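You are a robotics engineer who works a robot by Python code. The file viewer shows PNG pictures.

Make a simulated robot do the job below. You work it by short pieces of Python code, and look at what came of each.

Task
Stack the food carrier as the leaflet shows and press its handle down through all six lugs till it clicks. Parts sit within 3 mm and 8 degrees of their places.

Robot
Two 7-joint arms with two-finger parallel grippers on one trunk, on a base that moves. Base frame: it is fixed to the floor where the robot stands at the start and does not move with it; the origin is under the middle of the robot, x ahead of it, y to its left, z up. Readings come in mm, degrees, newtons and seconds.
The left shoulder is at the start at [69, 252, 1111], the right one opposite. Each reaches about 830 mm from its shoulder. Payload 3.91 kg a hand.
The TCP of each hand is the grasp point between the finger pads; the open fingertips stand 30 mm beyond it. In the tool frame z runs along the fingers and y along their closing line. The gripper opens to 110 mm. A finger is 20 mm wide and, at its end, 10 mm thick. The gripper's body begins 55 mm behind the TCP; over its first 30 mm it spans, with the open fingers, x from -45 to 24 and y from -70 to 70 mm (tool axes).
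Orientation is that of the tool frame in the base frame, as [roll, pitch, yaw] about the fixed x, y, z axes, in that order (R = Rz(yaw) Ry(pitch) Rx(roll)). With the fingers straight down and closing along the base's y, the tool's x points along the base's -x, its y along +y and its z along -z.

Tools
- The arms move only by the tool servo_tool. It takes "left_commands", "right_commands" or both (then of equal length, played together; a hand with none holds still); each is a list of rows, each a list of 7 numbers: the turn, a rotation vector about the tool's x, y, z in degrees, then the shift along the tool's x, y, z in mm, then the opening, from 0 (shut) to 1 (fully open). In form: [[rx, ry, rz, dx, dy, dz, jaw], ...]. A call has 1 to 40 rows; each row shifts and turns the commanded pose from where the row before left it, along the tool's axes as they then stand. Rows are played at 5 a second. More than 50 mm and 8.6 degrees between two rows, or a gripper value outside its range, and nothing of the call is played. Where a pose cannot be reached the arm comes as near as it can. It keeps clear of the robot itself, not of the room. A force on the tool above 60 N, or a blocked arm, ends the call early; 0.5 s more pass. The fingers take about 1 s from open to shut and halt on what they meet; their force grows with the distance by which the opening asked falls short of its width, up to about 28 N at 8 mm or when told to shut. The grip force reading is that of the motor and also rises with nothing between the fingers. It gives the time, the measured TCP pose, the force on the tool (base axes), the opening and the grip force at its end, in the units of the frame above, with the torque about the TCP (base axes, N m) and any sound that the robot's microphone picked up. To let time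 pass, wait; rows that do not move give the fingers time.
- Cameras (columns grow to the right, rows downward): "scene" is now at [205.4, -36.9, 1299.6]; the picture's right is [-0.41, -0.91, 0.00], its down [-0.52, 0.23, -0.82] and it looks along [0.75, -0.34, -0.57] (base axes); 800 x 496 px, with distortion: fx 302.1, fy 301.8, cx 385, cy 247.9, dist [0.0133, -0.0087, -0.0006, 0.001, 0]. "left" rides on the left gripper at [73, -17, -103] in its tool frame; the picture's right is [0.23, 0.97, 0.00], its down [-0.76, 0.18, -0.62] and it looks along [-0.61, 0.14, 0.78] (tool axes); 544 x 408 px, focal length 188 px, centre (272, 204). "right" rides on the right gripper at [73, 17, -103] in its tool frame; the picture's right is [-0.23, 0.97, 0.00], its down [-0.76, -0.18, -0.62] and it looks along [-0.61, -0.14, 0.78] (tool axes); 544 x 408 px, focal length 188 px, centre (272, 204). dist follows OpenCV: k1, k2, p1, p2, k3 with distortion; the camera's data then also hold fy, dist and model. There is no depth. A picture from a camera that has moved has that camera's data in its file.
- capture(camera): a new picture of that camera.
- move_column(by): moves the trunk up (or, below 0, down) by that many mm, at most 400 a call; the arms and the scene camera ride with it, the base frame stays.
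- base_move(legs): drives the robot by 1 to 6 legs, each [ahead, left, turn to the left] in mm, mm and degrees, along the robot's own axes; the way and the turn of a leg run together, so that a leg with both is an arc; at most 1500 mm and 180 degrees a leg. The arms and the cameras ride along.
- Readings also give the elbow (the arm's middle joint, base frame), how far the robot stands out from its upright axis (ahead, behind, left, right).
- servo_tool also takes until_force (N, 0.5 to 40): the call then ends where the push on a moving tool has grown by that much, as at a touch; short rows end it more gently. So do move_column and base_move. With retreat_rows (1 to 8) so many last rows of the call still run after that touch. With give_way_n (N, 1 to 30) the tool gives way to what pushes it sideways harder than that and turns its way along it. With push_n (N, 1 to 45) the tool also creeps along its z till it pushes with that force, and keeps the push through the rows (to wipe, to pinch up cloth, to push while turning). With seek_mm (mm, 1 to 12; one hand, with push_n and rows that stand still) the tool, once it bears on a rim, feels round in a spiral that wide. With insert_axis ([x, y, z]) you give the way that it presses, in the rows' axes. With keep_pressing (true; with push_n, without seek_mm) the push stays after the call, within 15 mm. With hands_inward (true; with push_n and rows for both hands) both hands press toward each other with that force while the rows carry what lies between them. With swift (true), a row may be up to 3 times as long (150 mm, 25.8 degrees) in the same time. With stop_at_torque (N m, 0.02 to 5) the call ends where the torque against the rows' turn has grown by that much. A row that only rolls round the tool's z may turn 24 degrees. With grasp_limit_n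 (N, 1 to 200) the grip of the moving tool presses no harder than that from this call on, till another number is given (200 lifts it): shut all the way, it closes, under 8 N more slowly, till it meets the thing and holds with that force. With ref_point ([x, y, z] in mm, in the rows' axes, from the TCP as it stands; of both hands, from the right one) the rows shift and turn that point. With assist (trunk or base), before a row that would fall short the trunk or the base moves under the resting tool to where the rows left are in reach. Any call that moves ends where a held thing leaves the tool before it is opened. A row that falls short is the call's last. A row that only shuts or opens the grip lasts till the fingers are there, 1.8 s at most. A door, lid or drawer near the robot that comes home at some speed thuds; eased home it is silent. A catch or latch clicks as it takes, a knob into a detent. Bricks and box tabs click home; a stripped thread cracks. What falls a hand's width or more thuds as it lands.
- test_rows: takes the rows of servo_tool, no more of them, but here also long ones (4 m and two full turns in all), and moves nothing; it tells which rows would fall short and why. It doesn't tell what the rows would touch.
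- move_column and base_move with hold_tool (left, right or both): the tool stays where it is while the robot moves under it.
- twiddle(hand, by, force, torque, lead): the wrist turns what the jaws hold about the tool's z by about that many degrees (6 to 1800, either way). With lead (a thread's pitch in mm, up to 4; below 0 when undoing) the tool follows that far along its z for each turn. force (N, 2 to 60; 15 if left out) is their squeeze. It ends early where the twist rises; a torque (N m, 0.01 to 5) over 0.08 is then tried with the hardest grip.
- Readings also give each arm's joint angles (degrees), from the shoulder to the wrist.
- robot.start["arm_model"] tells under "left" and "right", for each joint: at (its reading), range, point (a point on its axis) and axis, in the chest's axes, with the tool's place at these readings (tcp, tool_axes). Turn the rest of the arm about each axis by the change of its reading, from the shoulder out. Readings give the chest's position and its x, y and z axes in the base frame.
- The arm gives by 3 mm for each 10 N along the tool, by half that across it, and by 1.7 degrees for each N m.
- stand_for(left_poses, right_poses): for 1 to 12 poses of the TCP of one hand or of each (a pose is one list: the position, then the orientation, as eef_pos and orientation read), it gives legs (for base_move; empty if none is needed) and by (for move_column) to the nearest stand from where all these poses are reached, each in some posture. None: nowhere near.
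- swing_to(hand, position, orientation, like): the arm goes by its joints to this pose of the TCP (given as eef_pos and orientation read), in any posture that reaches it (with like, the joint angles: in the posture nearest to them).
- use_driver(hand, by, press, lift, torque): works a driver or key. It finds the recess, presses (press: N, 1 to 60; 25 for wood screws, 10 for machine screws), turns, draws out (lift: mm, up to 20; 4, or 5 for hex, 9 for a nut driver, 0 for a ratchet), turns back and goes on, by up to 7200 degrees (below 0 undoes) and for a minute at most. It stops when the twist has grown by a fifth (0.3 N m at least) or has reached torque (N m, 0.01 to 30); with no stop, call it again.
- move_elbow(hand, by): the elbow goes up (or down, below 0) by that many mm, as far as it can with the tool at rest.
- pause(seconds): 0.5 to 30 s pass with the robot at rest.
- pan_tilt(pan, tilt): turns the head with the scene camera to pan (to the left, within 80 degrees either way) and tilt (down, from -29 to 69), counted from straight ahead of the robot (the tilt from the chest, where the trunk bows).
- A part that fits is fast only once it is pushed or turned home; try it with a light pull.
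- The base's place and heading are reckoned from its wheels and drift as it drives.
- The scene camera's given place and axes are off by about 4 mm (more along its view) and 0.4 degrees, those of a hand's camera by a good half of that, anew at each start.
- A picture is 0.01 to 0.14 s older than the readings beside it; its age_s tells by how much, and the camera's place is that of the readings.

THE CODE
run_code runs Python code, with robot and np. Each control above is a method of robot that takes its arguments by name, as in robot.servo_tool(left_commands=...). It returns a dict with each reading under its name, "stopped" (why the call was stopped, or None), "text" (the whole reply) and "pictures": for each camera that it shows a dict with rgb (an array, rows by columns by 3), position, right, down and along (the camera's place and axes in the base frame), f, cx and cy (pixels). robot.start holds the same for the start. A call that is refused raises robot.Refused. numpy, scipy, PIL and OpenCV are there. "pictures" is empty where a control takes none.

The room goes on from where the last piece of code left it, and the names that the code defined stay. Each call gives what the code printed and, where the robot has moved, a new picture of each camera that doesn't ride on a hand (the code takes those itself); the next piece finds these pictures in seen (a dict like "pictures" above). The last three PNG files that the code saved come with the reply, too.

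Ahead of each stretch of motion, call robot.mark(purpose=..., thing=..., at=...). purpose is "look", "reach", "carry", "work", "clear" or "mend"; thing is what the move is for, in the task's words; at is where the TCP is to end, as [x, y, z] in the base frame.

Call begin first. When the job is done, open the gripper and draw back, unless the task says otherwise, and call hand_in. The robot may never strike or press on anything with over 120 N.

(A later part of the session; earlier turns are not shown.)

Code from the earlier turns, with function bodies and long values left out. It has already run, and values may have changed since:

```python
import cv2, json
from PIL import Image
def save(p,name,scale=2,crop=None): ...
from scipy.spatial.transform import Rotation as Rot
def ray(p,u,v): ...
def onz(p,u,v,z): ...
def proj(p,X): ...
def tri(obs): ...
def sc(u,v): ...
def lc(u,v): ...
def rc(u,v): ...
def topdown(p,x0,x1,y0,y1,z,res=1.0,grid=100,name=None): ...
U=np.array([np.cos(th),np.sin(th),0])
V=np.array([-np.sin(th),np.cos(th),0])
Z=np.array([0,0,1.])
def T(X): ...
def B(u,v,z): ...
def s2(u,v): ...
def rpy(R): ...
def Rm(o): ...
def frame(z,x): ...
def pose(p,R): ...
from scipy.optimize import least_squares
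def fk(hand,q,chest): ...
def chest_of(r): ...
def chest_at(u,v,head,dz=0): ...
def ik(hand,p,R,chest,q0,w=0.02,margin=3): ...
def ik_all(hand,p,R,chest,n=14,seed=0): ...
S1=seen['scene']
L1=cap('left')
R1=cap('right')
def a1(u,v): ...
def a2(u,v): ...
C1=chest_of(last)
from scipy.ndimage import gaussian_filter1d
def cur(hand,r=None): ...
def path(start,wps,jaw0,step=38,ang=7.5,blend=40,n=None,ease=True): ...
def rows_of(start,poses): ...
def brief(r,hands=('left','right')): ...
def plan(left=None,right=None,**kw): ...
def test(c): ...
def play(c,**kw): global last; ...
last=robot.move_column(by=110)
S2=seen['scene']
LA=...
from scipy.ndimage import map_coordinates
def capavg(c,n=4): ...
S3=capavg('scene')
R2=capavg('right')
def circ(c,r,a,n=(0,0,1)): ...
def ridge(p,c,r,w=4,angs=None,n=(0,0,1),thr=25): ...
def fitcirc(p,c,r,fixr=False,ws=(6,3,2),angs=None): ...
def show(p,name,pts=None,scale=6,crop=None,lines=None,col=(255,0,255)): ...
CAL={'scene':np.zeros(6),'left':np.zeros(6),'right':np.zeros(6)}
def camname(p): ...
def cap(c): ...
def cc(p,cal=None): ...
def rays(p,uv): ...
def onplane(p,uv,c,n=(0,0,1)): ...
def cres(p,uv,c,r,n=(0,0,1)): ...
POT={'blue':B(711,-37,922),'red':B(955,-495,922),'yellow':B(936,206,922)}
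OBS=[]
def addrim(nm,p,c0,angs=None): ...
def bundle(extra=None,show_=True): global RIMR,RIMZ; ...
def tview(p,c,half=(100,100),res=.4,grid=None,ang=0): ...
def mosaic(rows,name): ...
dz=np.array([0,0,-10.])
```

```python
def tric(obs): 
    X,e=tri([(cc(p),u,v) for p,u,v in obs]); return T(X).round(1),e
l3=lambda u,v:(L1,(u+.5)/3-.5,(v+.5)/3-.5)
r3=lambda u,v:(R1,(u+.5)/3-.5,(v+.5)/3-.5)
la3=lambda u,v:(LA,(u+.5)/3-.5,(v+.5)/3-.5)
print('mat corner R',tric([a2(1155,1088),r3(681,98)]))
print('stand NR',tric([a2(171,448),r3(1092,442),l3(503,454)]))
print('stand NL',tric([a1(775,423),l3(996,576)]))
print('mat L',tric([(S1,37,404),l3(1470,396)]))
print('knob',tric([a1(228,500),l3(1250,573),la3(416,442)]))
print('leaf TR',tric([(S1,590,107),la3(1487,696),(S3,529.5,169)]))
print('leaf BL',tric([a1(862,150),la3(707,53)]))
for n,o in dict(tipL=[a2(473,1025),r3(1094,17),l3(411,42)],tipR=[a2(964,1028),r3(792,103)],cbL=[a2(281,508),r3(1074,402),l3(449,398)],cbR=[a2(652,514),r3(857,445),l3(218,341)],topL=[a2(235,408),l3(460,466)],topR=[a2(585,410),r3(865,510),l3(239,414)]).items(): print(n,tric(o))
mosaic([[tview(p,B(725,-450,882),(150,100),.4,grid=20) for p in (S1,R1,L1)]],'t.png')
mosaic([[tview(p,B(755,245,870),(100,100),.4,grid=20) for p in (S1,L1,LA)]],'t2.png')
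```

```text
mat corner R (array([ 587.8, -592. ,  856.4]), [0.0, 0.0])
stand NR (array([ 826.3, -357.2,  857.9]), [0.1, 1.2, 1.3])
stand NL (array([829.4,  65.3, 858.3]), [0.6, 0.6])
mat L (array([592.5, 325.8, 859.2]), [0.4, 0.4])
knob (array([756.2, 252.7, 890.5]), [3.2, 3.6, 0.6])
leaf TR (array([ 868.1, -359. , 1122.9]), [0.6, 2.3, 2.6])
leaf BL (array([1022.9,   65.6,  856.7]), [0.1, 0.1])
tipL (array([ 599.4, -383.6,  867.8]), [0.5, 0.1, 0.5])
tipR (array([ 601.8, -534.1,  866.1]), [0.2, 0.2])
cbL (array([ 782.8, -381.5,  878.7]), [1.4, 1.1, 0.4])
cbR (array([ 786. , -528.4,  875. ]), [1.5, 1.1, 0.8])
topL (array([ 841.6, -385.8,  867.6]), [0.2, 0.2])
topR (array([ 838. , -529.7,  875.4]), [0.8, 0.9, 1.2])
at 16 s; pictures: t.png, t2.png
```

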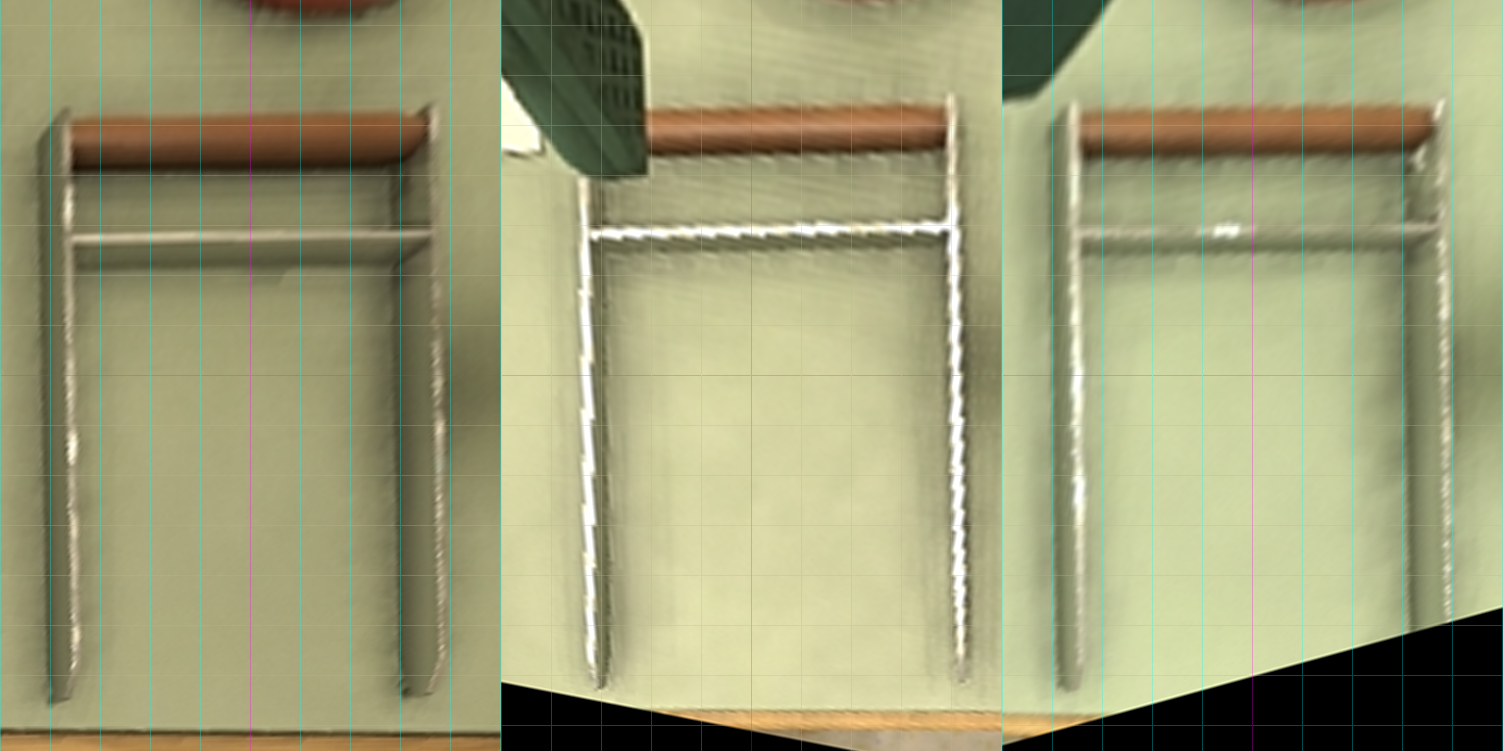

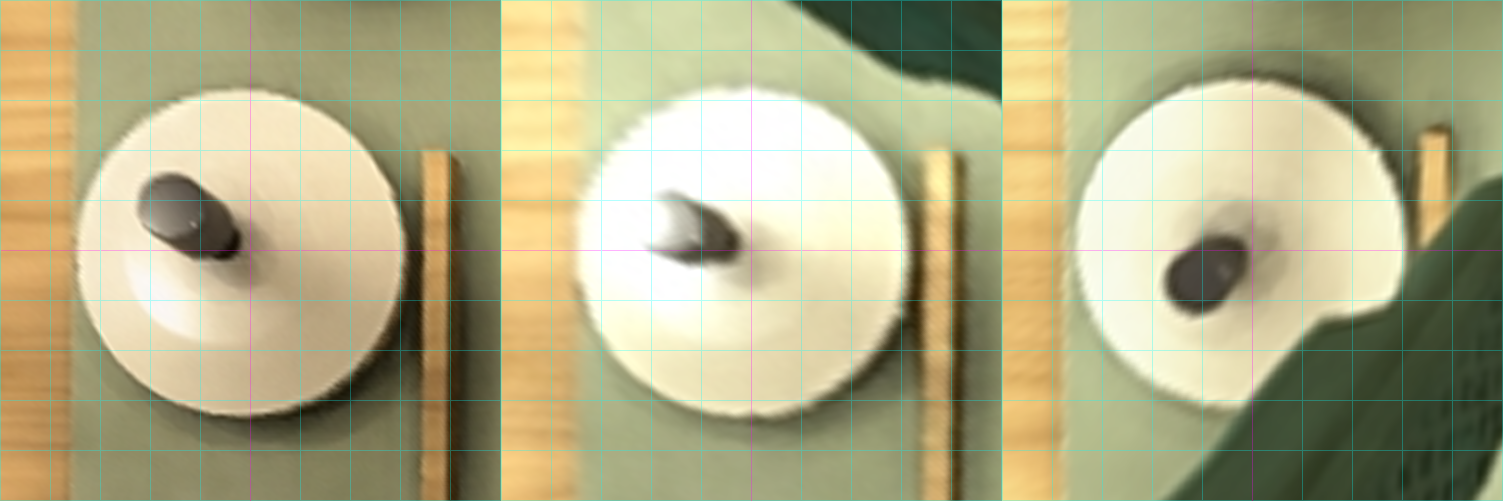

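```python
def D(a): a=np.radians(a); return np.cos(a)*U+np.sin(a)*V
def down(xdir): return frame(-Z,D(xdir))
def chain(hand,q,seq,ch,sub=6,start=None):
    q=np.array(q,float)
    p0,R0,_=fk(hand,q,ch)
    for nm,p,R in seq:
        worst=0
        for pp,RR,_ in path((p0,R0),[(p,R,0)],0,n=sub,ease=False):
            q,e,a=ik(hand,pp,RR,ch,q,w=.05); worst=max(worst,e+a)
        pts=fk(hand,q,ch)[2]
        print(f'{nm:10s}',q.round(0),'err',round(worst,1),'elb',T(pts[3]).round(0),'wr',T(pts[5]).round(0)); p0,R0=p,R
    return q
ST=B(700,-230,0)
qR=robot.start['right_joint angles']
for al in (0,):
  print('alpha',al)
  q=chain('right',qR,[('pre',B(870,-495,1030),down(90)),('red',B(888,-495,915),down(90)),('lift',B(870,-480,960),down(95)),('place',ST+64.5*D(270+al)+915*Z,down(180+al)),('up',ST+64.5*D(270+al)+1000*Z,down(180+al))],C1)
  for xd in (91,-89):
    print('x dir',xd); d=D(90+al); sg=1 if xd>0 else -1
    Rup=frame(d,np.cross(sg*Z,d))
    q2=chain('right',q,[('over',B(784,-455,950),down(xd)),('bar',B(784,-455,890),down(xd)),('lift',B(750,-455,1100),down(xd)),('upright',ST-22*d+1230*Z,Rup),('in',ST-22*d+1070*Z,Rup),('out',ST-100*d+1070*Z,Rup),('above',ST+1200*Z,down(180)),('press',ST+1130*Z,down(180))],C1)
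print('left')
chain('left',[140,8,-96,45,-72,105,30],[('pre',B(860,200,1030),down(-80)),('yellow',POT['yellow']+64.5*D(195)-5*Z,down(-75)),('lift',B(780,150,1030),down(-100)),('place',ST+64.5*D(72)+970*Z,down(162)),('up',ST+64.5*D(72)+1050*Z,down(162)),('blue',POT['blue']+64.5*D(159)-5*Z,down(249)),('place',ST+64.5*D(90)+1025*Z,down(180)),('lid',B(756,252,905),down(180)),('lidon',ST+1070*Z,down(180))],C1);
```

```text
alpha 0
pre        [-11. 144.  23.  84. 135. -70. 108.] err 0.0 elb [ 582. -564. 1306.] wr [ 870. -495. 1220.]
red        [-25. 144.  24.  82. 131. -58. 109.] err 0.0 elb [ 624. -562. 1251.] wr [ 888. -495. 1105.]
lift       [-18. 143.  24.  88. 130. -62. 108.] err 0.0 elb [ 603. -566. 1278.] wr [ 870. -480. 1150.]
place      [-26. 144.  49. 128. 103. -59.  80.] err 0.0 elb [ 627. -553. 1256.] wr [ 700. -295. 1105.]
up         [-17. 141.  55. 126. 116. -69.  74.] err 0.0 elb [ 594. -567. 1288.] wr [ 700. -295. 1190.]
x dir 91
over       [-14. 129.  33. 111. 112. -66. 132.] err 0.0 elb [ 556. -628. 1255.] wr [ 784. -455. 1140.]
bar        [-22. 130.  31. 111. 106. -58. 134.] err 0.0 elb [ 577. -623. 1235.] wr [ 784. -455. 1080.]
lift       [  4. 127.  38. 109. 124. -86. 129.] err 0.0 elb [ 499. -635. 1296.] wr [ 750. -455. 1290.]
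upright    [-63. 112. 116. 125. 161. -34.  38.] err 0.9 elb [ 537. -679. 1119.] wr [ 699. -442. 1231.]
in         [-63. 107.  91. 132. 161. -28.  15.] err 14.9 elb [ 515. -690. 1107.] wr [ 690. -436. 1103.]
out        [-63.  96.  93. 128. 161. -42.  14.] err 19.0 elb [ 455. -711. 1110.] wr [ 689. -510. 1113.]
above      [-20. 144.  90. 106. 129. -96.  77.] err 23.4 elb [ 601. -548. 1299.] wr [ 689. -265. 1384.]
press      [-28. 144.  90. 113. 122. -93.  81.] err 21.4 elb [ 625. -548. 1266.] wr [ 695. -251. 1318.]
x dir -89
over       [-28. 120.  53. 111. 103. -78. -44.] err 0.0 elb [ 556. -654. 1200.] wr [ 784. -455. 1140.]
bar        [-34. 121.  50. 111.  97. -70. -43.] err 0.0 elb [ 568. -651. 1181.] wr [ 784. -455. 1080.]
lift       [-12. 120.  60. 109. 116. -96. -45.] err 0.0 elb [ 521. -657. 1243.] wr [ 750. -455. 1290.]
upright    [ -63.  112.  116.  125.  161.  -35. -142.] err 0.9 elb [ 537. -679. 1119.] wr [ 699. -442. 1231.]
in         [ -63.  107.   91.  132.  161.  -28. -165.] err 14.9 elb [ 515. -690. 1107.] wr [ 690. -436. 1103.]
out        [ -63.   96.   93.  128.  161.  -42. -166.] err 19.0 elb [ 455. -710. 1110.] wr [ 689. -510. 1113.]
above      [ -39.  144.  124.  141.  108.  -97. -169.] err 195.4 elb [ 640. -551. 1234.] wr [ 517. -281. 1319.]
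press      [ -38.  144.  110.  141.  102.  -91. -169.] err 191.3 elb [ 642. -548. 1233.] wr [ 548. -258. 1278.]
left
pre        [134.  46. -94.  83. -81.  98. -45.] err 0.0 elb [ 593.  348. 1174.] wr [ 860.  200. 1220.]
yellow     [124.  45. -98.  82. -86.  86. -40.] err 0.0 elb [ 607.  341. 1127.] wr [ 875.  190. 1105.]
lift       [135.  52. -92. 105. -78.  98. -48.] err 0.0 elb [ 569.  370. 1173.] wr [ 780.  150. 1220.]
place      [ 126.    6.  -89.   98.  -83.   90. -108.] err 0.0 elb [ 689.  138. 1154.] wr [ 720. -169. 1160.]
up         [ 133.    6.  -83.   94.  -75.   97. -110.] err 0.0 elb [ 681.  134. 1196.] wr [ 720. -169. 1240.]
blue       [126.  35. -98. 131. -88.  83. -17.] err 0.0 elb [ 641.  293. 1142.] wr [ 649.  -13. 1105.]
place      [131.   7. -85. 100. -77.  94. -88.] err 0.0 elb [ 683.  141. 1186.] wr [ 700. -165. 1215.]
lid        [ 119.   68.  -93.  109.  -91.   87. -141.] err 0.0 elb [ 498.  422. 1110.] wr [ 756.  252. 1095.]
lidon      [137.  -4. -83.  86. -72.  96. -90.] err 0.0 elb [ 672.   74. 1217.] wr [ 700. -230. 1260.]
at 16 s; pictures: none, as the robot has not moved
```

```python
C2=chest_of(last); q0=np.array(last['right_joint angles']); print(q0)
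def jpath(hand,qa,qb,ch,n=9,pr=True):
    pa=fk(hand,qa,ch)[0]; pb=fk(hand,qb,ch)[0]; dev=0
    for t in np.linspace(0,1,n):
        p,R,pts=fk(hand,qa+(qb-qa)*t,ch); s=np.clip((p-pa)@(pb-pa)/((pb-pa)@(pb-pa)),0,1); d=np.linalg.norm(p-pa-s*(pb-pa)); dev=max(dev,d)
        if pr: print('   ',T(p).round(0),T(R[:,2]).round(1),'elb',T(pts[3]).round(0),round(d))
    return dev
for tg in [B(830,-495,1160),B(860,-495,1200)]:
  for nm,g in dict(both=[105,45,-100,85,-80,90,-40],both2=[110,65,-100,95,-80,90,-40],wrist=[-20,135,30,85,-50,80,-72],shoulder=[105,45,-100,85,100,-90,140]).items():
    q,e,a=ik('right',tg,down(90),C2,g); print(nm,q.round(0),round(e+a,1),'dev',round(jpath('right',q0,q,C2,pr=(tg[2]==1160))))
for nm,g in dict(both=[125,45,-100,85,-80,90,-40],wrist=[-11,140,23,84,-45,70,-72]).items():
    print(nm); al=0; d=D(90); Rup=frame(d,np.cross(Z,d)); g=ik('right',B(830,-495,1050),down(90),C1,g)[0]
    chain('right',g,[('pre',B(870,-495,1030),down(90)),('red',B(888,-495,915),down(90)),('place',ST+64.5*D(270+al)+915*Z,down(180+al)),('over',B(784,-455,950),down(91)),('bar',B(784,-455,890),down(91)),('lift',B(750,-455,1100),down(91)),('upright',ST-22*d+1230*Z,Rup),('in',ST-22*d+1070*Z,Rup),('out',ST-100*d+1070*Z,Rup),('above',ST+1200*Z,down(90)),('press',ST+1130*Z,down(90))],C1)
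```

```text
[  3.  126.3  24.4 100.2 126.7 -92.3  22.5]
    [ 702. -539. 1270.] [ 0.  0. -1.] elb [ 413. -645. 1429.] 0
    [ 771. -665. 1291.] [ 0.5 -0.2 -0.8] elb [ 367. -680. 1389.] 145
    [ 808. -757. 1326.] [ 0.9 -0.3 -0.4] elb [ 345. -704. 1336.] 249
    [ 835. -773. 1350.] [ 1.  -0.2 -0. ] elb [ 349. -717. 1282.] 281
    [ 861. -704. 1352.] [1.  0.1 0.2] elb [ 378. -719. 1237.] 243
    [ 873. -580. 1318.] [0.8 0.6 0.2] elb [ 424. -709. 1213.] 161
    [ 858. -469. 1245.] [ 0.4  0.9 -0.2] elb [ 477. -690. 1214.] 90
    [ 836. -437. 1168.] [ 0.1  0.7 -0.7] elb [ 525. -662. 1241.] 59
    [ 830. -495. 1160.] [ 0.  0. -1.] elb [ 558. -629. 1291.] 0
both [120.  54. -94.  83. -82. 100. -58.] 0.0 dev 281
    [ 702. -539. 1270.] [ 0.  0. -1.] elb [ 413. -645. 1429.] 0
    [ 770. -665. 1290.] [ 0.5 -0.2 -0.8] elb [ 367. -680. 1389.] 145
    [ 807. -758. 1324.] [ 0.9 -0.3 -0.4] elb [ 345. -704. 1336.] 249
    [ 835. -774. 1348.] [ 1.  -0.2 -0. ] elb [ 349. -717. 1281.] 281
    [ 862. -705. 1349.] [1.  0.1 0.2] elb [ 378. -719. 1237.] 243
    [ 874. -580. 1316.] [0.8 0.6 0.2] elb [ 424. -709. 1213.] 161
    [ 859. -468. 1245.] [ 0.4  0.9 -0.2] elb [ 477. -690. 1215.] 90
    [ 837. -436. 1168.] [ 0.1  0.7 -0.7] elb [ 525. -662. 1243.] 60
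    [ 830. -495. 1160.] [ 0.  0. -1.] elb [ 558. -629. 1294.] 0
both2 [121.  54. -95.  83. -81. 100. -58.] 0.0 dev 281
    [ 702. -539. 1270.] [ 0.  0. -1.] elb [ 413. -645. 1429.] 0
    [ 802. -574. 1284.] [ 0.4 -0.2 -0.9] elb [ 428. -638. 1432.] 92
    [ 884. -581. 1332.] [ 0.8 -0.3 -0.6] elb [ 443. -631. 1433.] 178
    [ 935. -545. 1380.] [ 1.  -0.1 -0.3] elb [ 459. -623. 1434.] 238
    [ 953. -479. 1394.] [ 1.   0.2 -0.1] elb [ 475. -615. 1432.] 259
    [ 940. -415. 1358.] [ 0.8  0.5 -0.2] elb [ 491. -606. 1429.] 239
    [ 907. -390. 1283.] [ 0.6  0.6 -0.5] elb [ 508. -598. 1425.] 179
    [ 867. -420. 1205.] [ 0.3  0.4 -0.9] elb [ 524. -589. 1419.] 94
    [ 830. -495. 1160.] [ 0.  0. -1.] elb [ 540. -580. 1412.] 0
wrist [-28. 140.  30.  83. -51.  75. -69.] 0.0 dev 259
    [ 702. -539. 1270.] [ 0.  0. -1.] elb [ 413. -645. 1429.] 0
    [ 679. -616. 1258.] [ 0.1  0.1 -1. ] elb [ 367. -680. 1389.] 81
    [ 664. -662. 1221.] [ 0.1  0.2 -1. ] elb [ 345. -704. 1336.] 138
    [ 668. -674. 1173.] [ 0.1  0.3 -0.9] elb [ 349. -717. 1282.] 170
    [ 692. -656. 1130.] [ 0.1  0.4 -0.9] elb [ 378. -719. 1237.] 175
    [ 728. -617. 1105.] [ 0.   0.4 -0.9] elb [ 424. -709. 1213.] 152
    [ 767. -569. 1102.] [-0.   0.3 -0.9] elb [ 477. -690. 1214.] 109
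    [ 802. -525. 1121.] [-0.   0.2 -1. ] elb [ 525. -662. 1241.] 56
    [ 830. -495. 1160.] [ 0.  0. -1.] elb [ 558. -629. 1291.] 0
shoulder [ 120.   54.  -94.   83.   98. -100.  122.] 0.0 dev 175
both [124.  47. -94.  70. -81. 104. -64.] 0.0 dev 306
both2 [124.  47. -95.  70. -80. 103. -64.] 0.0 dev 306
wrist [-31. 144.  36.  70. -49.  83. -74.] 0.0 dev 254
shoulder [ 124.   47.  -94.   70.   99. -104.  116.] 0.0 dev 189
both
pre        [135.  54. -95.  84. -81.  99. -58.] err 0.0 elb [ 597. -630. 1169.] wr [ 870. -495. 1220.]
red        [124.  53. -99.  82. -86.  86. -59.] err 0.0 elb [ 609. -626. 1126.] wr [ 888. -495. 1105.]
place      [125.  46. -98. 128. -89.  85. -96.] err 0.0 elb [ 636. -595. 1133.] wr [ 700. -294. 1105.]
over       [130.  64. -98. 111. -85.  90. -42.] err 0.0 elb [ 558. -665. 1138.] wr [ 784. -455. 1140.]
bar        [ 124.   64. -101.  111.  -91.   83.  -42.] err 0.0 elb [ 561. -665. 1119.] wr [ 784. -455. 1080.]
lift       [144.  63. -90. 109. -71. 108. -40.] err 0.0 elb [ 547. -663. 1187.] wr [ 750. -455. 1290.]
upright    [ 110.   67.  -55.  125.  -24.   36. -137.] err 0.0 elb [ 543. -675. 1103.] wr [ 700. -442. 1230.]
in         [  82.   69.  -56.  129.  -21.   33. -168.] err 0.0 elb [ 510. -684. 1039.] wr [ 700. -442. 1070.]
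out        [  52.   75.  -23.  124.  -18.   49. -169.] err 0.0 elb [ 453. -701. 1032.] wr [ 700. -520. 1070.]
above      [146.  28. -73. 101. -58. 112.  -5.] err 0.1 elb [ 651. -506. 1260.] wr [ 700. -230. 1390.]
press      [140.  31. -76. 110. -64. 105.  -3.] err 0.0 elb [ 660. -521. 1226.] wr [ 700. -230. 1320.]
wrist
pre        [-11. 143.  24.  84. -46.  70. -72.] err 0.0 elb [ 582. -567. 1303.] wr [ 870. -495. 1220.]
red        [-25. 144.  24.  82. -50.  58. -71.] err 0.0 elb [ 624. -562. 1251.] wr [ 888. -495. 1105.]
place      [-26. 144.  49. 128. -77.  59. -99.] err 0.0 elb [ 627. -553. 1256.] wr [ 700. -295. 1105.]
over       [-14. 128.  34. 111. -69.  66. -48.] err 0.0 elb [ 556. -629. 1253.] wr [ 784. -455. 1140.]
bar        [-22. 130.  32. 111. -74.  59. -46.] err 0.0 elb [ 576. -624. 1233.] wr [ 784. -455. 1080.]
lift       [  4. 127.  39. 109. -57.  86. -50.] err 0.0 elb [ 500. -636. 1295.] wr [ 750. -455. 1290.]
upright    [ -36.  110.   85.  125.    2.   33. -161.] err 0.1 elb [ 518. -683. 1167.] wr [ 700. -442. 1230.]
in         [ -63.  107.   90.  130.  -13.   29. -169.] err 13.6 elb [ 516. -689. 1106.] wr [ 696. -439. 1098.]
out        [ -63.   96.   91.  126.  -11.   45. -169.] err 17.9 elb [ 457. -710. 1109.] wr [ 697. -516. 1104.]
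above      [-20. 144.  90. 107. -51.  96. -13.] err 23.4 elb [ 600. -548. 1299.] wr [ 689. -265. 1384.]
press      [-28. 144.  90. 113. -58.  93.  -9.] err 21.5 elb [ 625. -548. 1266.] wr [ 695. -251. 1318.]
at 16 s; pictures: none, as the robot has not moved
```

```python
ST=B(730,-225,0)
pr=POT['red']+64.5*D(225)-5*Z
q=chain('right',q0,[('pre',B(850,-541,1140),down(135))],C2)
q=ik('right',B(850,-541,1030),down(135),C1,qR)[0]
q=chain('right',q,[('pre',pr+70*Z,down(135)),('red',pr,down(135)),('lift',pr+40*Z,down(135)),('place',ST+64.5*D(225)+915*Z,down(135)),('up',ST+64.5*D(225)+1000*Z,down(135))],C1)
for back,side in [(180,0),(200,60),(230,0)]:
 CB=(C1[0]-back*U+side*V,C1[1])
 for xd in (91,):
    print('back',back,side,'x dir',xd); d=D(0); sg=1 if xd>0 else -1
    Rup=frame(d,np.cross(sg*Z,d)); off=-30*V
    q2=chain('right',q,[('over',B(784,-487,950),down(xd)),('bar',B(784,-487,890),down(xd)),('lift',B(784,-487,1000),down(xd))],C1)
    p0=fk('right',q2,CB)[0]
    q2=chain('right',q2,[('tilt',B(680,-400,1180),frame(U-Z,sg*V)),('upright',ST+off-22*d+1230*Z,Rup),('in',ST+off-22*d+1070*Z,Rup),('out',ST+off-90*d+1070*Z,Rup),('rise',ST+off-90*d+1170*Z,frame(U-Z,sg*V)),('above',ST+1170*Z,down(xd)),('press',ST+1130*Z,down(xd))],CB,sub=10)
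print('left')
q=chain('left',last['left_joint angles'],[('side',B(880,180,1200),down(60)),('pre',B(870,220,1140),down(78))],C2)
chain('left',q+[15,0,0,10,0,0,0],[('pre',B(870,220,1030),down(78)),('yellow',POT['yellow']+64.5*D(168)-5*Z,down(78)),('lift',B(760,170,1030),down(70)),('place',ST+64.5*D(135)+970*Z,down(45)),('up',ST+64.5*D(135)+1050*Z,down(45)),('blue',POT['blue']+64.5*D(114)-5*Z,down(24)),('place',ST+64.5*D(135)+1025*Z,down(45)),('lid',B(756,252,905),down(45)),('lidon',ST+1070*Z,down(45))],C1);
```

```text
pre        [-30. 142.  24.  75. 134. -72.  56.] err 0.0 elb [ 552. -575. 1403.] wr [ 850. -541. 1330.]
pre        [-23. 141.  28.  71. 131. -71.  56.] err 0.0 elb [ 611. -575. 1256.] wr [ 907. -541. 1175.]
red        [-30. 141.  28.  73. 129. -63.  57.] err 0.0 elb [ 625. -577. 1227.] wr [ 907. -541. 1105.]
lift       [-25. 141.  28.  72. 130. -68.  56.] err 0.0 elb [ 617. -577. 1245.] wr [ 907. -541. 1145.]
place      [-33. 144.  59. 130.  99. -65. 133.] err 0.1 elb [ 643. -550. 1229.] wr [ 684. -271. 1105.]
up         [-25. 142.  66. 128. 113. -74. 127.] err 0.0 elb [ 616. -562. 1265.] wr [ 684. -271. 1190.]
back 180 0 x dir 91
over       [-26. 117.  51. 109. 102. -79. 131.] err 0.0 elb [ 539. -666. 1194.] wr [ 784. -487. 1140.]
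bar        [-32. 118.  48. 109.  97. -71. 132.] err 0.0 elb [ 550. -664. 1177.] wr [ 784. -487. 1080.]
lift       [-21. 117.  53. 108. 106. -85. 130.] err 0.0 elb [ 532. -665. 1209.] wr [ 784. -487. 1190.]
tilt       [ -9. 125.  63. 113.  84. -70. 150.] err 0.0 elb [ 351. -635. 1271.] wr [ 546. -400. 1314.]
upright    [-52. 143. 102. 121.  16. -88. 169.] err 0.1 elb [ 481. -554. 1163.] wr [ 518. -255. 1230.]
in         [-63. 140.  91. 125.   4. -87. 169.] err 26.3 elb [ 480. -564. 1102.] wr [ 521. -258. 1104.]
out        [ -63.  140.   89.  138.    1. -100.  169.] err 28.6 elb [ 479. -565. 1101.] wr [ 452. -257. 1099.]
rise       [ -42.  144.  105.  117.   70. -100.  168.] err 23.3 elb [ 472. -547. 1211.] wr [ 506. -255. 1304.]
above      [-35. 144.  90.  87. 108. -85. 145.] err 79.6 elb [ 462. -547. 1235.] wr [ 650. -321. 1329.]
press      [-39. 144.  90.  88. 106. -84. 145.] err 78.9 elb [ 470. -547. 1217.] wr [ 658. -314. 1296.]
back 200 60 x dir 91
over       [-26. 117.  51. 109. 102. -79. 131.] err 0.0 elb [ 539. -666. 1194.] wr [ 784. -487. 1140.]
bar        [-32. 118.  48. 109.  97. -71. 132.] err 0.0 elb [ 550. -664. 1177.] wr [ 784. -487. 1080.]
lift       [-21. 117.  53. 108. 106. -85. 130.] err 0.0 elb [ 532. -665. 1209.] wr [ 784. -487. 1190.]
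tilt       [-10. 120.  62. 107.  85. -69. 139.] err 0.0 elb [ 317. -596. 1248.] wr [ 546. -400. 1314.]
upright    [-49. 132.  99. 121.  18. -78. 169.] err 0.0 elb [ 426. -542. 1165.] wr [ 518. -255. 1230.]
in         [-63. 130.  91. 125.   6. -76. 169.] err 24.1 elb [ 423. -552. 1103.] wr [ 521. -259. 1105.]
out        [-63. 127.  90. 139.   4. -87. 169.] err 26.3 elb [ 410. -565. 1103.] wr [ 453. -259. 1103.]
rise       [ -52.  137.  115.  117.   66. -102.  157.] err 20.0 elb [ 441. -523. 1167.] wr [ 506. -255. 1304.]
above      [-36. 144.  90.  79. 106. -91. 137.] err 62.3 elb [ 443. -487. 1233.] wr [ 658. -291. 1337.]
press      [-40. 144.  90.  81. 104. -90. 138.] err 61.5 elb [ 451. -487. 1215.] wr [ 667. -284. 1302.]
back 230 0 x dir 91
over       [-26. 117.  51. 109. 102. -79. 131.] err 0.0 elb [ 539. -666. 1194.] wr [ 784. -487. 1140.]
bar        [-32. 118.  48. 109.  97. -71. 132.] err 0.0 elb [ 550. -664. 1177.] wr [ 784. -487. 1080.]
lift       [-21. 117.  53. 108. 106. -85. 130.] err 0.0 elb [ 532. -665. 1209.] wr [ 784. -487. 1190.]
tilt       [-14. 131.  63. 103.  85. -66. 146.] err 0.0 elb [ 327. -614. 1276.] wr [ 546. -400. 1314.]
upright    [-51. 144.  99. 112.  15. -80. 169.] err 0.7 elb [ 435. -546. 1166.] wr [ 518. -256. 1230.]
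in         [-63. 142.  91. 115.   6. -79. 169.] err 24.5 elb [ 435. -555. 1102.] wr [ 521. -258. 1105.]
out        [-63. 140.  90. 129.   4. -90. 169.] err 27.0 elb [ 428. -566. 1102.] wr [ 452. -258. 1103.]
rise       [-33. 144.  90. 108.  73. -86. 164.] err 20.6 elb [ 407. -547. 1245.] wr [ 504. -260. 1303.]
above      [-38. 144.  90.  83. 105. -79. 140.] err 99.7 elb [ 417. -547. 1225.] wr [ 622. -336. 1318.]
press      [-41. 144.  90.  84. 103. -79. 141.] err 98.9 elb [ 423. -546. 1208.] wr [ 630. -330. 1285.]
left
side       [ 131.   30. -114.   58.  -65.   94.   82.] err 0.1 elb [ 587.  269. 1356.] wr [ 880.  180. 1390.]
pre        [ 129.   37. -118.   65.  -67.   87.   99.] err 0.0 elb [ 573.  304. 1334.] wr [ 870.  220. 1330.]
pre        [ 148.   43. -119.   79.  -68.   87.  105.] err 0.0 elb [ 584.  336. 1225.] wr [ 870.  220. 1220.]
yellow     [ 138.   44. -122.   81.  -73.   74.  107.] err 0.0 elb [ 599.  339. 1179.] wr [ 874.  221. 1105.]
lift       [ 156.   54. -118.  109.  -69.   86.  117.] err 0.0 elb [ 532.  377. 1231.] wr [ 760.  170. 1220.]
place      [ 145.    2. -106.  103.  -67.   71.  136.] err 0.0 elb [ 662.  115. 1249.] wr [ 685. -179. 1160.]
up         [ 151.    4. -100.   99.  -59.   79.  132.] err 0.0 elb [ 645.  124. 1282.] wr [ 685. -179. 1240.]
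blue       [ 141.   37. -116.  127.  -83.   70.  107.] err 0.0 elb [ 617.  307. 1206.] wr [ 683.   23. 1105.]
place      [ 149.    4. -101.  101.  -62.   77.  134.] err 0.0 elb [ 652.  122. 1271.] wr [ 685. -179. 1215.]
lid        [ 143.   65. -123.  109.  -84.   77.   83.] err 0.0 elb [ 503.  415. 1163.] wr [ 756.  252. 1095.]
lidon      [ 150.   -5. -100.   80.  -57.   84.  124.] err 0.0 elb [ 645.   71. 1275.] wr [ 730. -225. 1260.]
at 16 s; pictures: none, as the robot has not moved
```

```python
for tg,xd in [(B(860,-541,1150),135),(B(870,-560,1120),135),(B(840,-541,1090),135)]:
  for g in ([105,45,-100,85,100,-90,90],[80,45,-70,75,80,-100,90],[130,45,-120,75,110,-80,90]):
    q,e,a=ik('right',tg,down(xd),C2,g); print(T(tg),q.round(0),round(e+a,1),'dev',round(jpath('right',q0,q,C2,pr=False)),'minz',round(min(fk('right',q0+(q-q0)*t,C2)[0][2] for t in np.linspace(0,1,15))))
q=ik('right',B(850,-541,1030),down(135),C1,[125,45,-100,85,100,-90,90])[0]
q=chain('right',q,[('pre',pr+70*Z,down(135)),('red',pr,down(135)),('lift',pr+40*Z,down(135)),('place',ST+64.5*D(225)+915*Z,down(135)),('up',ST+64.5*D(225)+1000*Z,down(135))],C1)
for back,side in [(200,0),(200,60)]:
 CB=(C1[0]-back*U+side*V,C1[1])
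 for xd in (91,-89):
    print('back',back,side,'x dir',xd); d=D(0); sg=1 if xd>0 else -1
    Rup=frame(d,np.cross(sg*Z,d)); off=-30*V
    q2=chain('right',q,[('mid',B(730,-370,1000),down(135 if xd>0 else 200)),('over',B(784,-487,950),down(xd)),('bar',B(784,-487,890),down(xd)),('lift',B(784,-487,1000),down(xd))],C1)
    q2=chain('right',q2,[('tilt',B(680,-400,1180),frame(U-Z,sg*V)),('upright',ST+off-22*d+1230*Z,Rup),('in',ST+off-22*d+1070*Z,Rup),('out',ST+off-90*d+1070*Z,Rup),('rise',ST+off-90*d+1170*Z,frame(U-Z,sg*V)),('above',ST+1170*Z,down(xd)),('press',ST+1130*Z,down(xd))],CB,sub=10)
```

```text
[ 860. -541. 1150.] [120.  52. -96.  71.  97. -99.  66.] 0.0 dev 189 minz 1081
[ 860. -541. 1150.] [ 101.   50.  -64.   71.   80. -112.   66.] 0.0 dev 197 minz 1098
[ 860. -541. 1150.] [ 133.   49. -120.   71.  110.  -90.   64.] 0.0 dev 184 minz 1063
[ 870. -560. 1120.] [117.  52. -97.  67.  96. -96.  62.] 0.0 dev 190 minz 1059
[ 870. -560. 1120.] [  99.   50.  -65.   67.   79. -108.   62.] 0.0 dev 199 minz 1077
[ 870. -560. 1120.] [ 129.   49. -120.   67.  109.  -87.   60.] 0.0 dev 185 minz 1039
[ 840. -541. 1090.] [114.  57. -97.  80.  95. -93.  70.] 0.0 dev 176 minz 1055
[ 840. -541. 1090.] [  93.   55.  -64.   80.   80. -105.   69.] 0.0 dev 182 minz 1069
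[ 840. -541. 1090.] [ 130.   54. -122.   80.  107.  -83.   68.] 0.0 dev 172 minz 1040
pre        [130.  52. -98.  71.  96. -94.  66.] err 0.0 elb [ 610. -622. 1152.] wr [ 907. -541. 1175.]
red        [124.  53. -99.  73.  94. -86.  66.] err 0.0 elb [ 610. -625. 1125.] wr [ 907. -541. 1105.]
lift       [128.  53. -98.  72.  95. -90.  66.] err 0.0 elb [ 609. -624. 1141.] wr [ 907. -541. 1145.]
place      [126.  42. -99. 130.  91. -84. 134.] err 0.0 elb [ 651. -576. 1138.] wr [ 684. -271. 1105.]
up         [134.  42. -91. 128. 105. -90. 133.] err 0.0 elb [ 642. -576. 1181.] wr [ 684. -271. 1190.]
back 200 0 x dir 91
mid        [134.  57. -92. 122. 102. -94. 113.] err 0.0 elb [ 586. -641. 1162.] wr [ 730. -370. 1190.]
over       [129.  68. -98. 109.  94. -91. 132.] err 0.0 elb [ 540. -676. 1135.] wr [ 784. -487. 1140.]
bar        [ 124.   68. -101.  109.   89.  -83.  133.] err 0.0 elb [ 543. -676. 1117.] wr [ 784. -487. 1080.]
lift       [134.  67. -95. 108.  98. -97. 132.] err 0.0 elb [ 542. -674. 1150.] wr [ 784. -487. 1190.]
tilt       [145.  55. -87. 109.  75. -83. 146.] err 0.0 elb [ 377. -635. 1207.] wr [ 546. -400. 1314.]
upright    [129.  37. -79. 118.  16. -85. 169.] err 0.0 elb [ 462. -551. 1164.] wr [ 518. -255. 1230.]
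in         [ 98.  37. -74. 121. -11. -83. 169.] err 0.0 elb [ 452. -552. 1018.] wr [ 518. -255. 1070.]
out        [ 97.  38. -75. 134. -14. -95. 168.] err 0.0 elb [ 446. -558. 1011.] wr [ 450. -255. 1070.]
rise       [ 121.   29.  -57.  113.   58. -112.  158.] err 0.0 elb [ 484. -516. 1141.] wr [ 506. -255. 1304.]
above      [ 141.    4.  -85.   36.   98. -112.  126.] err 0.1 elb [ 485. -370. 1241.] wr [ 730. -225. 1360.]
press      [ 138.    9.  -85.   46.   98. -108.  131.] err 0.0 elb [ 493. -395. 1219.] wr [ 730. -225. 1320.]
back 200 0 x dir -89
mid        [130.  57. -88. 122. 101. -96.  48.] err 0.0 elb [ 588. -641. 1152.] wr [ 730. -370. 1190.]
over       [124.  68. -91. 109.  93. -93. -47.] err 0.0 elb [ 541. -677. 1123.] wr [ 784. -487. 1140.]
bar        [118.  68. -94. 109.  88. -85. -47.] err 0.0 elb [ 542. -676. 1105.] wr [ 784. -487. 1080.]
lift       [128.  67. -88. 108.  97. -99. -47.] err 0.0 elb [ 544. -674. 1138.] wr [ 784. -487. 1190.]
tilt       [140.  55. -80. 109.  73. -86. -35.] err 0.0 elb [ 385. -634. 1193.] wr [ 546. -400. 1314.]
upright    [135.  38. -86. 118.  18. -83.  -6.] err 0.0 elb [ 454. -554. 1190.] wr [ 518. -255. 1230.]
in         [119.  38. -98. 121.  -4. -86.   7.] err 0.0 elb [ 464. -557. 1108.] wr [ 518. -255. 1070.]
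out        [119.  39. -99. 134.  -5. -98.   6.] err 0.0 elb [ 461. -561. 1106.] wr [ 450. -255. 1070.]
rise       [ 134.   35.  -72.  113.   67. -101.  -16.] err 0.0 elb [ 461. -540. 1196.] wr [ 506. -255. 1304.]
above      [ 141.    4.  -85.   36.   98. -112.  -54.] err 0.1 elb [ 485. -370. 1241.] wr [ 730. -225. 1360.]
press      [ 138.    9.  -85.   46.   98. -108.  -49.] err 0.0 elb [ 493. -395. 1219.] wr [ 730. -225. 1320.]
back 200 60 x dir 91
mid        [134.  57. -92. 122. 102. -94. 113.] err 0.0 elb [ 586. -641. 1162.] wr [ 730. -370. 1190.]
over       [129.  68. -98. 109.  94. -91. 132.] err 0.0 elb [ 540. -676. 1135.] wr [ 784. -487. 1140.]
bar        [ 124.   68. -101.  109.   89.  -83.  133.] err 0.0 elb [ 543. -676. 1117.] wr [ 784. -487. 1080.]
lift       [134.  67. -95. 108.  98. -97. 132.] err 0.0 elb [ 542. -674. 1150.] wr [ 784. -487. 1190.]
tilt       [145.  63. -86. 107.  77. -81. 137.] err 0.0 elb [ 348. -602. 1191.] wr [ 546. -400. 1314.]
upright    [131.  48. -81. 121.  18. -78. 169.] err 0.0 elb [ 426. -542. 1165.] wr [ 518. -255. 1230.]
in         [ 95.  47. -70. 125. -10. -76. 169.] err 0.0 elb [ 415. -542. 1019.] wr [ 518. -255. 1070.]
out        [ 93.  50. -71. 138. -11. -86. 169.] err 0.0 elb [ 401. -555. 1016.] wr [ 450. -255. 1070.]
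rise       [ 117.   38.  -50.  117.   59. -111.  152.] err 0.0 elb [ 462. -500. 1122.] wr [ 506. -255. 1304.]
above      [ 142.   14.  -86.   45.  100. -112.  125.] err 0.1 elb [ 483. -366. 1240.] wr [ 730. -225. 1360.]
press      [ 138.   18.  -86.   53.   99. -108.  129.] err 0.0 elb [ 487. -387. 1219.] wr [ 730. -225. 1320.]
back 200 60 x dir -89
mid        [130.  57. -88. 122. 101. -96.  48.] err 0.0 elb [ 588. -641. 1152.] wr [ 730. -370. 1190.]
over       [124.  68. -91. 109.  93. -93. -47.] err 0.0 elb [ 541. -677. 1123.] wr [ 784. -487. 1140.]
bar        [118.  68. -94. 109.  88. -85. -47.] err 0.0 elb [ 542. -676. 1105.] wr [ 784. -487. 1080.]
lift       [128.  67. -88. 108.  97. -99. -47.] err 0.0 elb [ 544. -674. 1138.] wr [ 784. -487. 1190.]
tilt       [139.  63. -79. 107.  75. -84. -44.] err 0.0 elb [ 354. -601. 1179.] wr [ 546. -400. 1314.]
upright    [132.  48. -82. 121.  19. -78. -10.] err 0.0 elb [ 424. -543. 1169.] wr [ 518. -255. 1230.]
in         [115.  49. -93. 125.  -7. -78.   3.] err 0.0 elb [ 425. -549. 1091.] wr [ 518. -255. 1070.]
out        [114.  52. -93. 138.  -8. -89.   3.] err 0.0 elb [ 413. -561. 1088.] wr [ 450. -255. 1070.]
rise       [135.  45. -73. 117.  70. -97. -21.] err 0.0 elb [ 429. -531. 1190.] wr [ 506. -255. 1304.]
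above      [ 142.   14.  -86.   45.  100. -112.  -55.] err 0.1 elb [ 483. -366. 1240.] wr [ 730. -225. 1360.]
press      [ 138.   18.  -87.   53.   99. -108.  -51.] err 0.0 elb [ 487. -387. 1219.] wr [ 730. -225. 1320.]
at 16 s; pictures: none, as the robot has not moved
```

```python
tl=B(868,222,1110)
c=plan(left=[(B(888,150,1200),down(55),.55),(tl,down(78),.4)]); r=test(c)
assert 'every row' in r['text']
robot.mark(purpose='reach',thing='yellow pot',at=tl.tolist())
play(c)
tr=B(850,-541,1105)
robot.mark(purpose='reach',thing='red pot',at=tr.tolist())
try:
    last=robot.swing_to(hand='right',position=tr.tolist(),orientation=rpy(down(135)).tolist(),like=[113,55,-92,76,93,-96,68]); brief(last)
except robot.Refused as e: print('refused',e)
```

```text
12 rows: every row is in reach
left uvz [ 866.   220.7 1105.9] xyz [893.6, -11.0, 1105.9] [-179.9, 0.3, 62.9] F [0.4, 1.1, -0.2] M [-0.01, 0.01, 0.0] w 43.7 0.0 q [ 128.   38. -122.   68.  -66.   82.   99.] elb [ 573.  309. 1324.]
t 18.8 stopped None | left joints allow a turn about the tool's z of: [270.0, -80.0] / stops so far: 1
left uvz [ 866.8  220.  1106.9] xyz [894.2, -11.8, 1106.9] [-179.9, 0.3, 62.9] F [0.2, -0.3, 0.4] M [0.02, 0.01, 0.0] w 43.7 0.1 q [ 128.   38. -122.   68.  -66.   82.   99.] elb [ 573.  305. 1329.]
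right uvz [ 849.7 -539.8 1105.2] xyz [681.0, -741.3, 1105.2] [179.9, -0.2, 119.8] F [-1.2, -0.5, 0.8] M [0.01, 0.0, 0.0] w 110.2 0.1 q [109.  55. -86.  76.  91. -98.  69.] elb [ 561. -635. 1249.]
t 23.3 stopped None | stops so far: 1
at 23 s; pictures: scene
```

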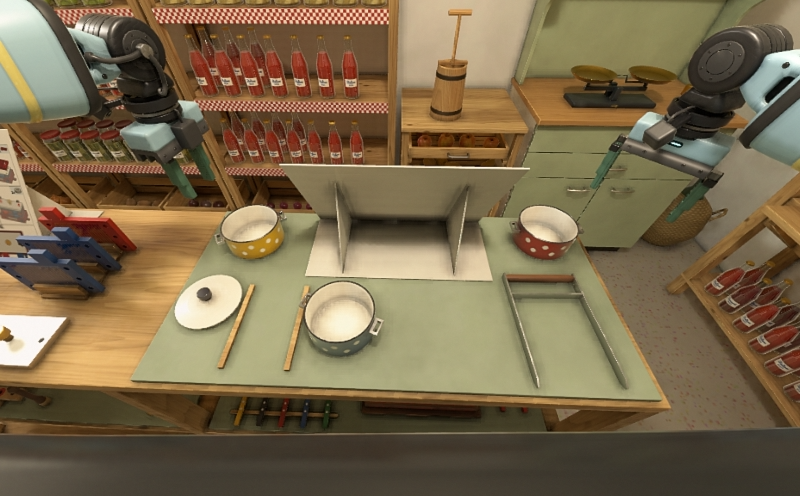

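```python
L3=capavg('left');R3=capavg('right')
robot.mark(purpose='reach',thing='red pot',at=B(850,-541,995).tolist())
last=robot.move_column(by=-110); brief(last); print(last['chest position'],last['chest axes'])
L4=capavg('left');R4=capavg('right');S4=capavg('scene')
a=lambda p:cv2.resize(p['rgb'][:300],None,fx=1.5,fy=1.5,interpolation=cv2.INTER_CUBIC)
mosaic([[a(L3),a(R3)],[a(L4),a(R4)]],'t.png')
```

```text
left uvz [867.6 220.8 998.8] xyz [895.2, -11.3, 998.8] [179.9, 0.2, 62.9] F [0.7, 0.4, -0.2] M [-0.04, -0.01, 0.02] w 43.7 0.0 q [126.  48. -88.  81. -86.  98. 109.] elb [ 592.  352. 1143.]
right uvz [ 848.8 -542.1  994.7] xyz [679.6, -743.3, 994.7] [-179.8, 0.0, 119.8] F [-0.1, 0.6, -0.4] M [-0.03, 0.01, 0.02] w 110.2 0.0 q [  98.   56.  -47.   88.   76. -115.   72.] elb [ 589. -643. 1061.]
t 25.2 stopped None | stops so far: 1
[303.2, -221.2, 1122.8] [[0.8544, -0.1947, -0.4817], [0.2222, 0.975, 0.0], [0.4696, -0.107, 0.8763]]
at 25 s; pictures: scene, t.png
```

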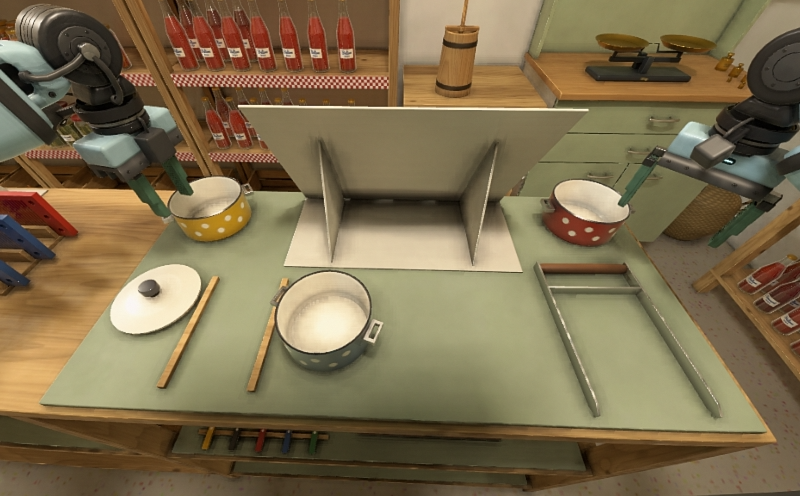

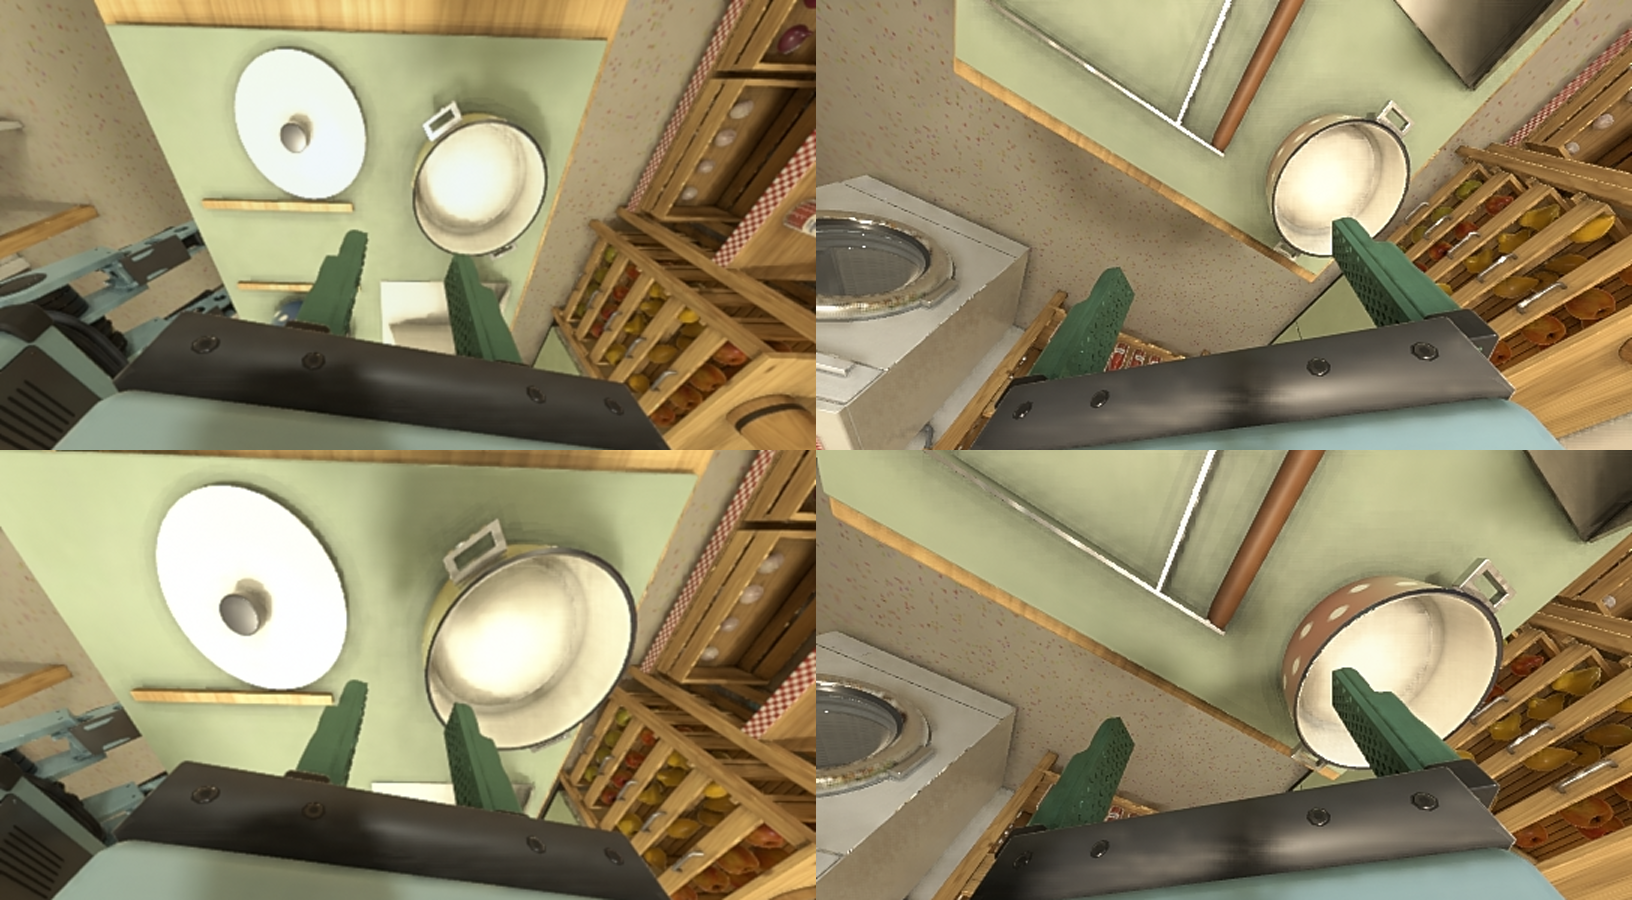

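```python
def ridge(p,c,r,w=4,angs=None,n=(0,0,1),thr=25):
    g=p['rgb'].astype(float).max(2); out=[]
    if angs is None: angs=np.arange(0,360,5.)
    for a in angs:
        X=circ(c,r,[a-1,a,a+1],n); q=proj(p,X); t=q[2]-q[0]; t/=np.linalg.norm(t); nn=np.array([t[1],-t[0]])
        dep=(X[1]-p['position'])@p['along']
        if dep<20: continue
        hw=int(round(10*max(1.8,3.0*p['f']/dep)))
        s=np.arange(-w-hw/10,w+hw/10+.01,.1); xy=q[1]+s[:,None]*nn
        if xy.min()<1 or xy[:,0].max()>g.shape[1]-2 or xy[:,1].max()>g.shape[0]-2: continue
        pr=np.mean([map_coordinates(g,[xy[:,1]+k*t[1],xy[:,0]+k*t[0]],order=1) for k in (-1,-.5,0,.5,1)],0)
        pr=gaussian_filter1d(pr,hw*.25); d=(pr[:-2*hw]+pr[2*hw:])/2-pr[hw:-hw]; d2=np.minimum(pr[:-2*hw],pr[2*hw:])-pr[hw:-hw]
        i=np.argmax(d+d2)
        if 0<i<len(d)-1 and d[i]>thr and d2[i]>4: out.append(xy[i+hw])
    return np.array(out).reshape(-1,2)
for nm,ps in dict(blue=[S4],red=[R3,R4,S4],yellow=[L3,L4,S4]).items():
    for p in ps:
        c,r,n,e=addrim(nm,p,POT[nm]); print(nm,p['cam'],T(c),round(r,1),n,round(e,2))
bundle()
mosaic([[tview(p,POT[n]-9*Z,res=.3,grid=20,ang=a) for p in ps] for n,ps,a in [('red',[R3,R4],0.5),('yellow',[L3,L4],33)]],'t.png')
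```

```text
blue scene [709.32 -36.15 920.24] 64.6 69 0.13
red right [ 954.16 -493.07  920.24] 64.7 65 0.16
red right [ 953.67 -493.41  920.24] 64.7 57 0.26
red scene [ 952.54 -495.83  920.24] 65.2 58 0.28
yellow left [936.14 205.03 920.24] 65.0 66 0.12
yellow left [945.83 225.11 920.24] 65.2 57 0.11
yellow scene [947.58 229.51 920.24] 65.0 49 0.68
{'scene': array([-1.38, -0.39, -3.72, -0.33,  0.19,  0.37]), 'left': array([ 0.3 , -1.  ,  1.74, -0.  ,  0.06, -0.28]), 'right': array([ 0.33,  2.19,  2.15, -0.13,  0.12, -0.24])} z 921.2775583531636 r 64.54246590629258 {'blue': array([709.38, -36.64, 921.28]), 'red': array([ 954.18, -495.23,  921.28]), 'yellow': array([935.57, 205.45, 921.28])} sd [1.31 0.1  0.38 0.27 0.62 0.71 0.39 0.49]
[('blue', 'scene', 0.14), ('blue', 'scene', 0.13), ('blue', 'left', 0.17), ('blue', 'left', 0.18), ('red', 'scene', 0.17), ('red', 'scene', 0.19), ('red', 'right', 0.11), ('red', 'right', 0.15), ('yellow', 'scene', 0.18), ('yellow', 'scene', 0.12), ('yellow', 'left', 0.22), ('blue', 'scene', 0.1), ('red', 'right', 0.21), ('red', 'right', 0.28), ('red', 'scene', 0.24), ('yellow', 'left', 0.14), ('yellow', 'left', 12.3), ('yellow', 'scene', 6.26)]
at 25 s; pictures: t.png
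```

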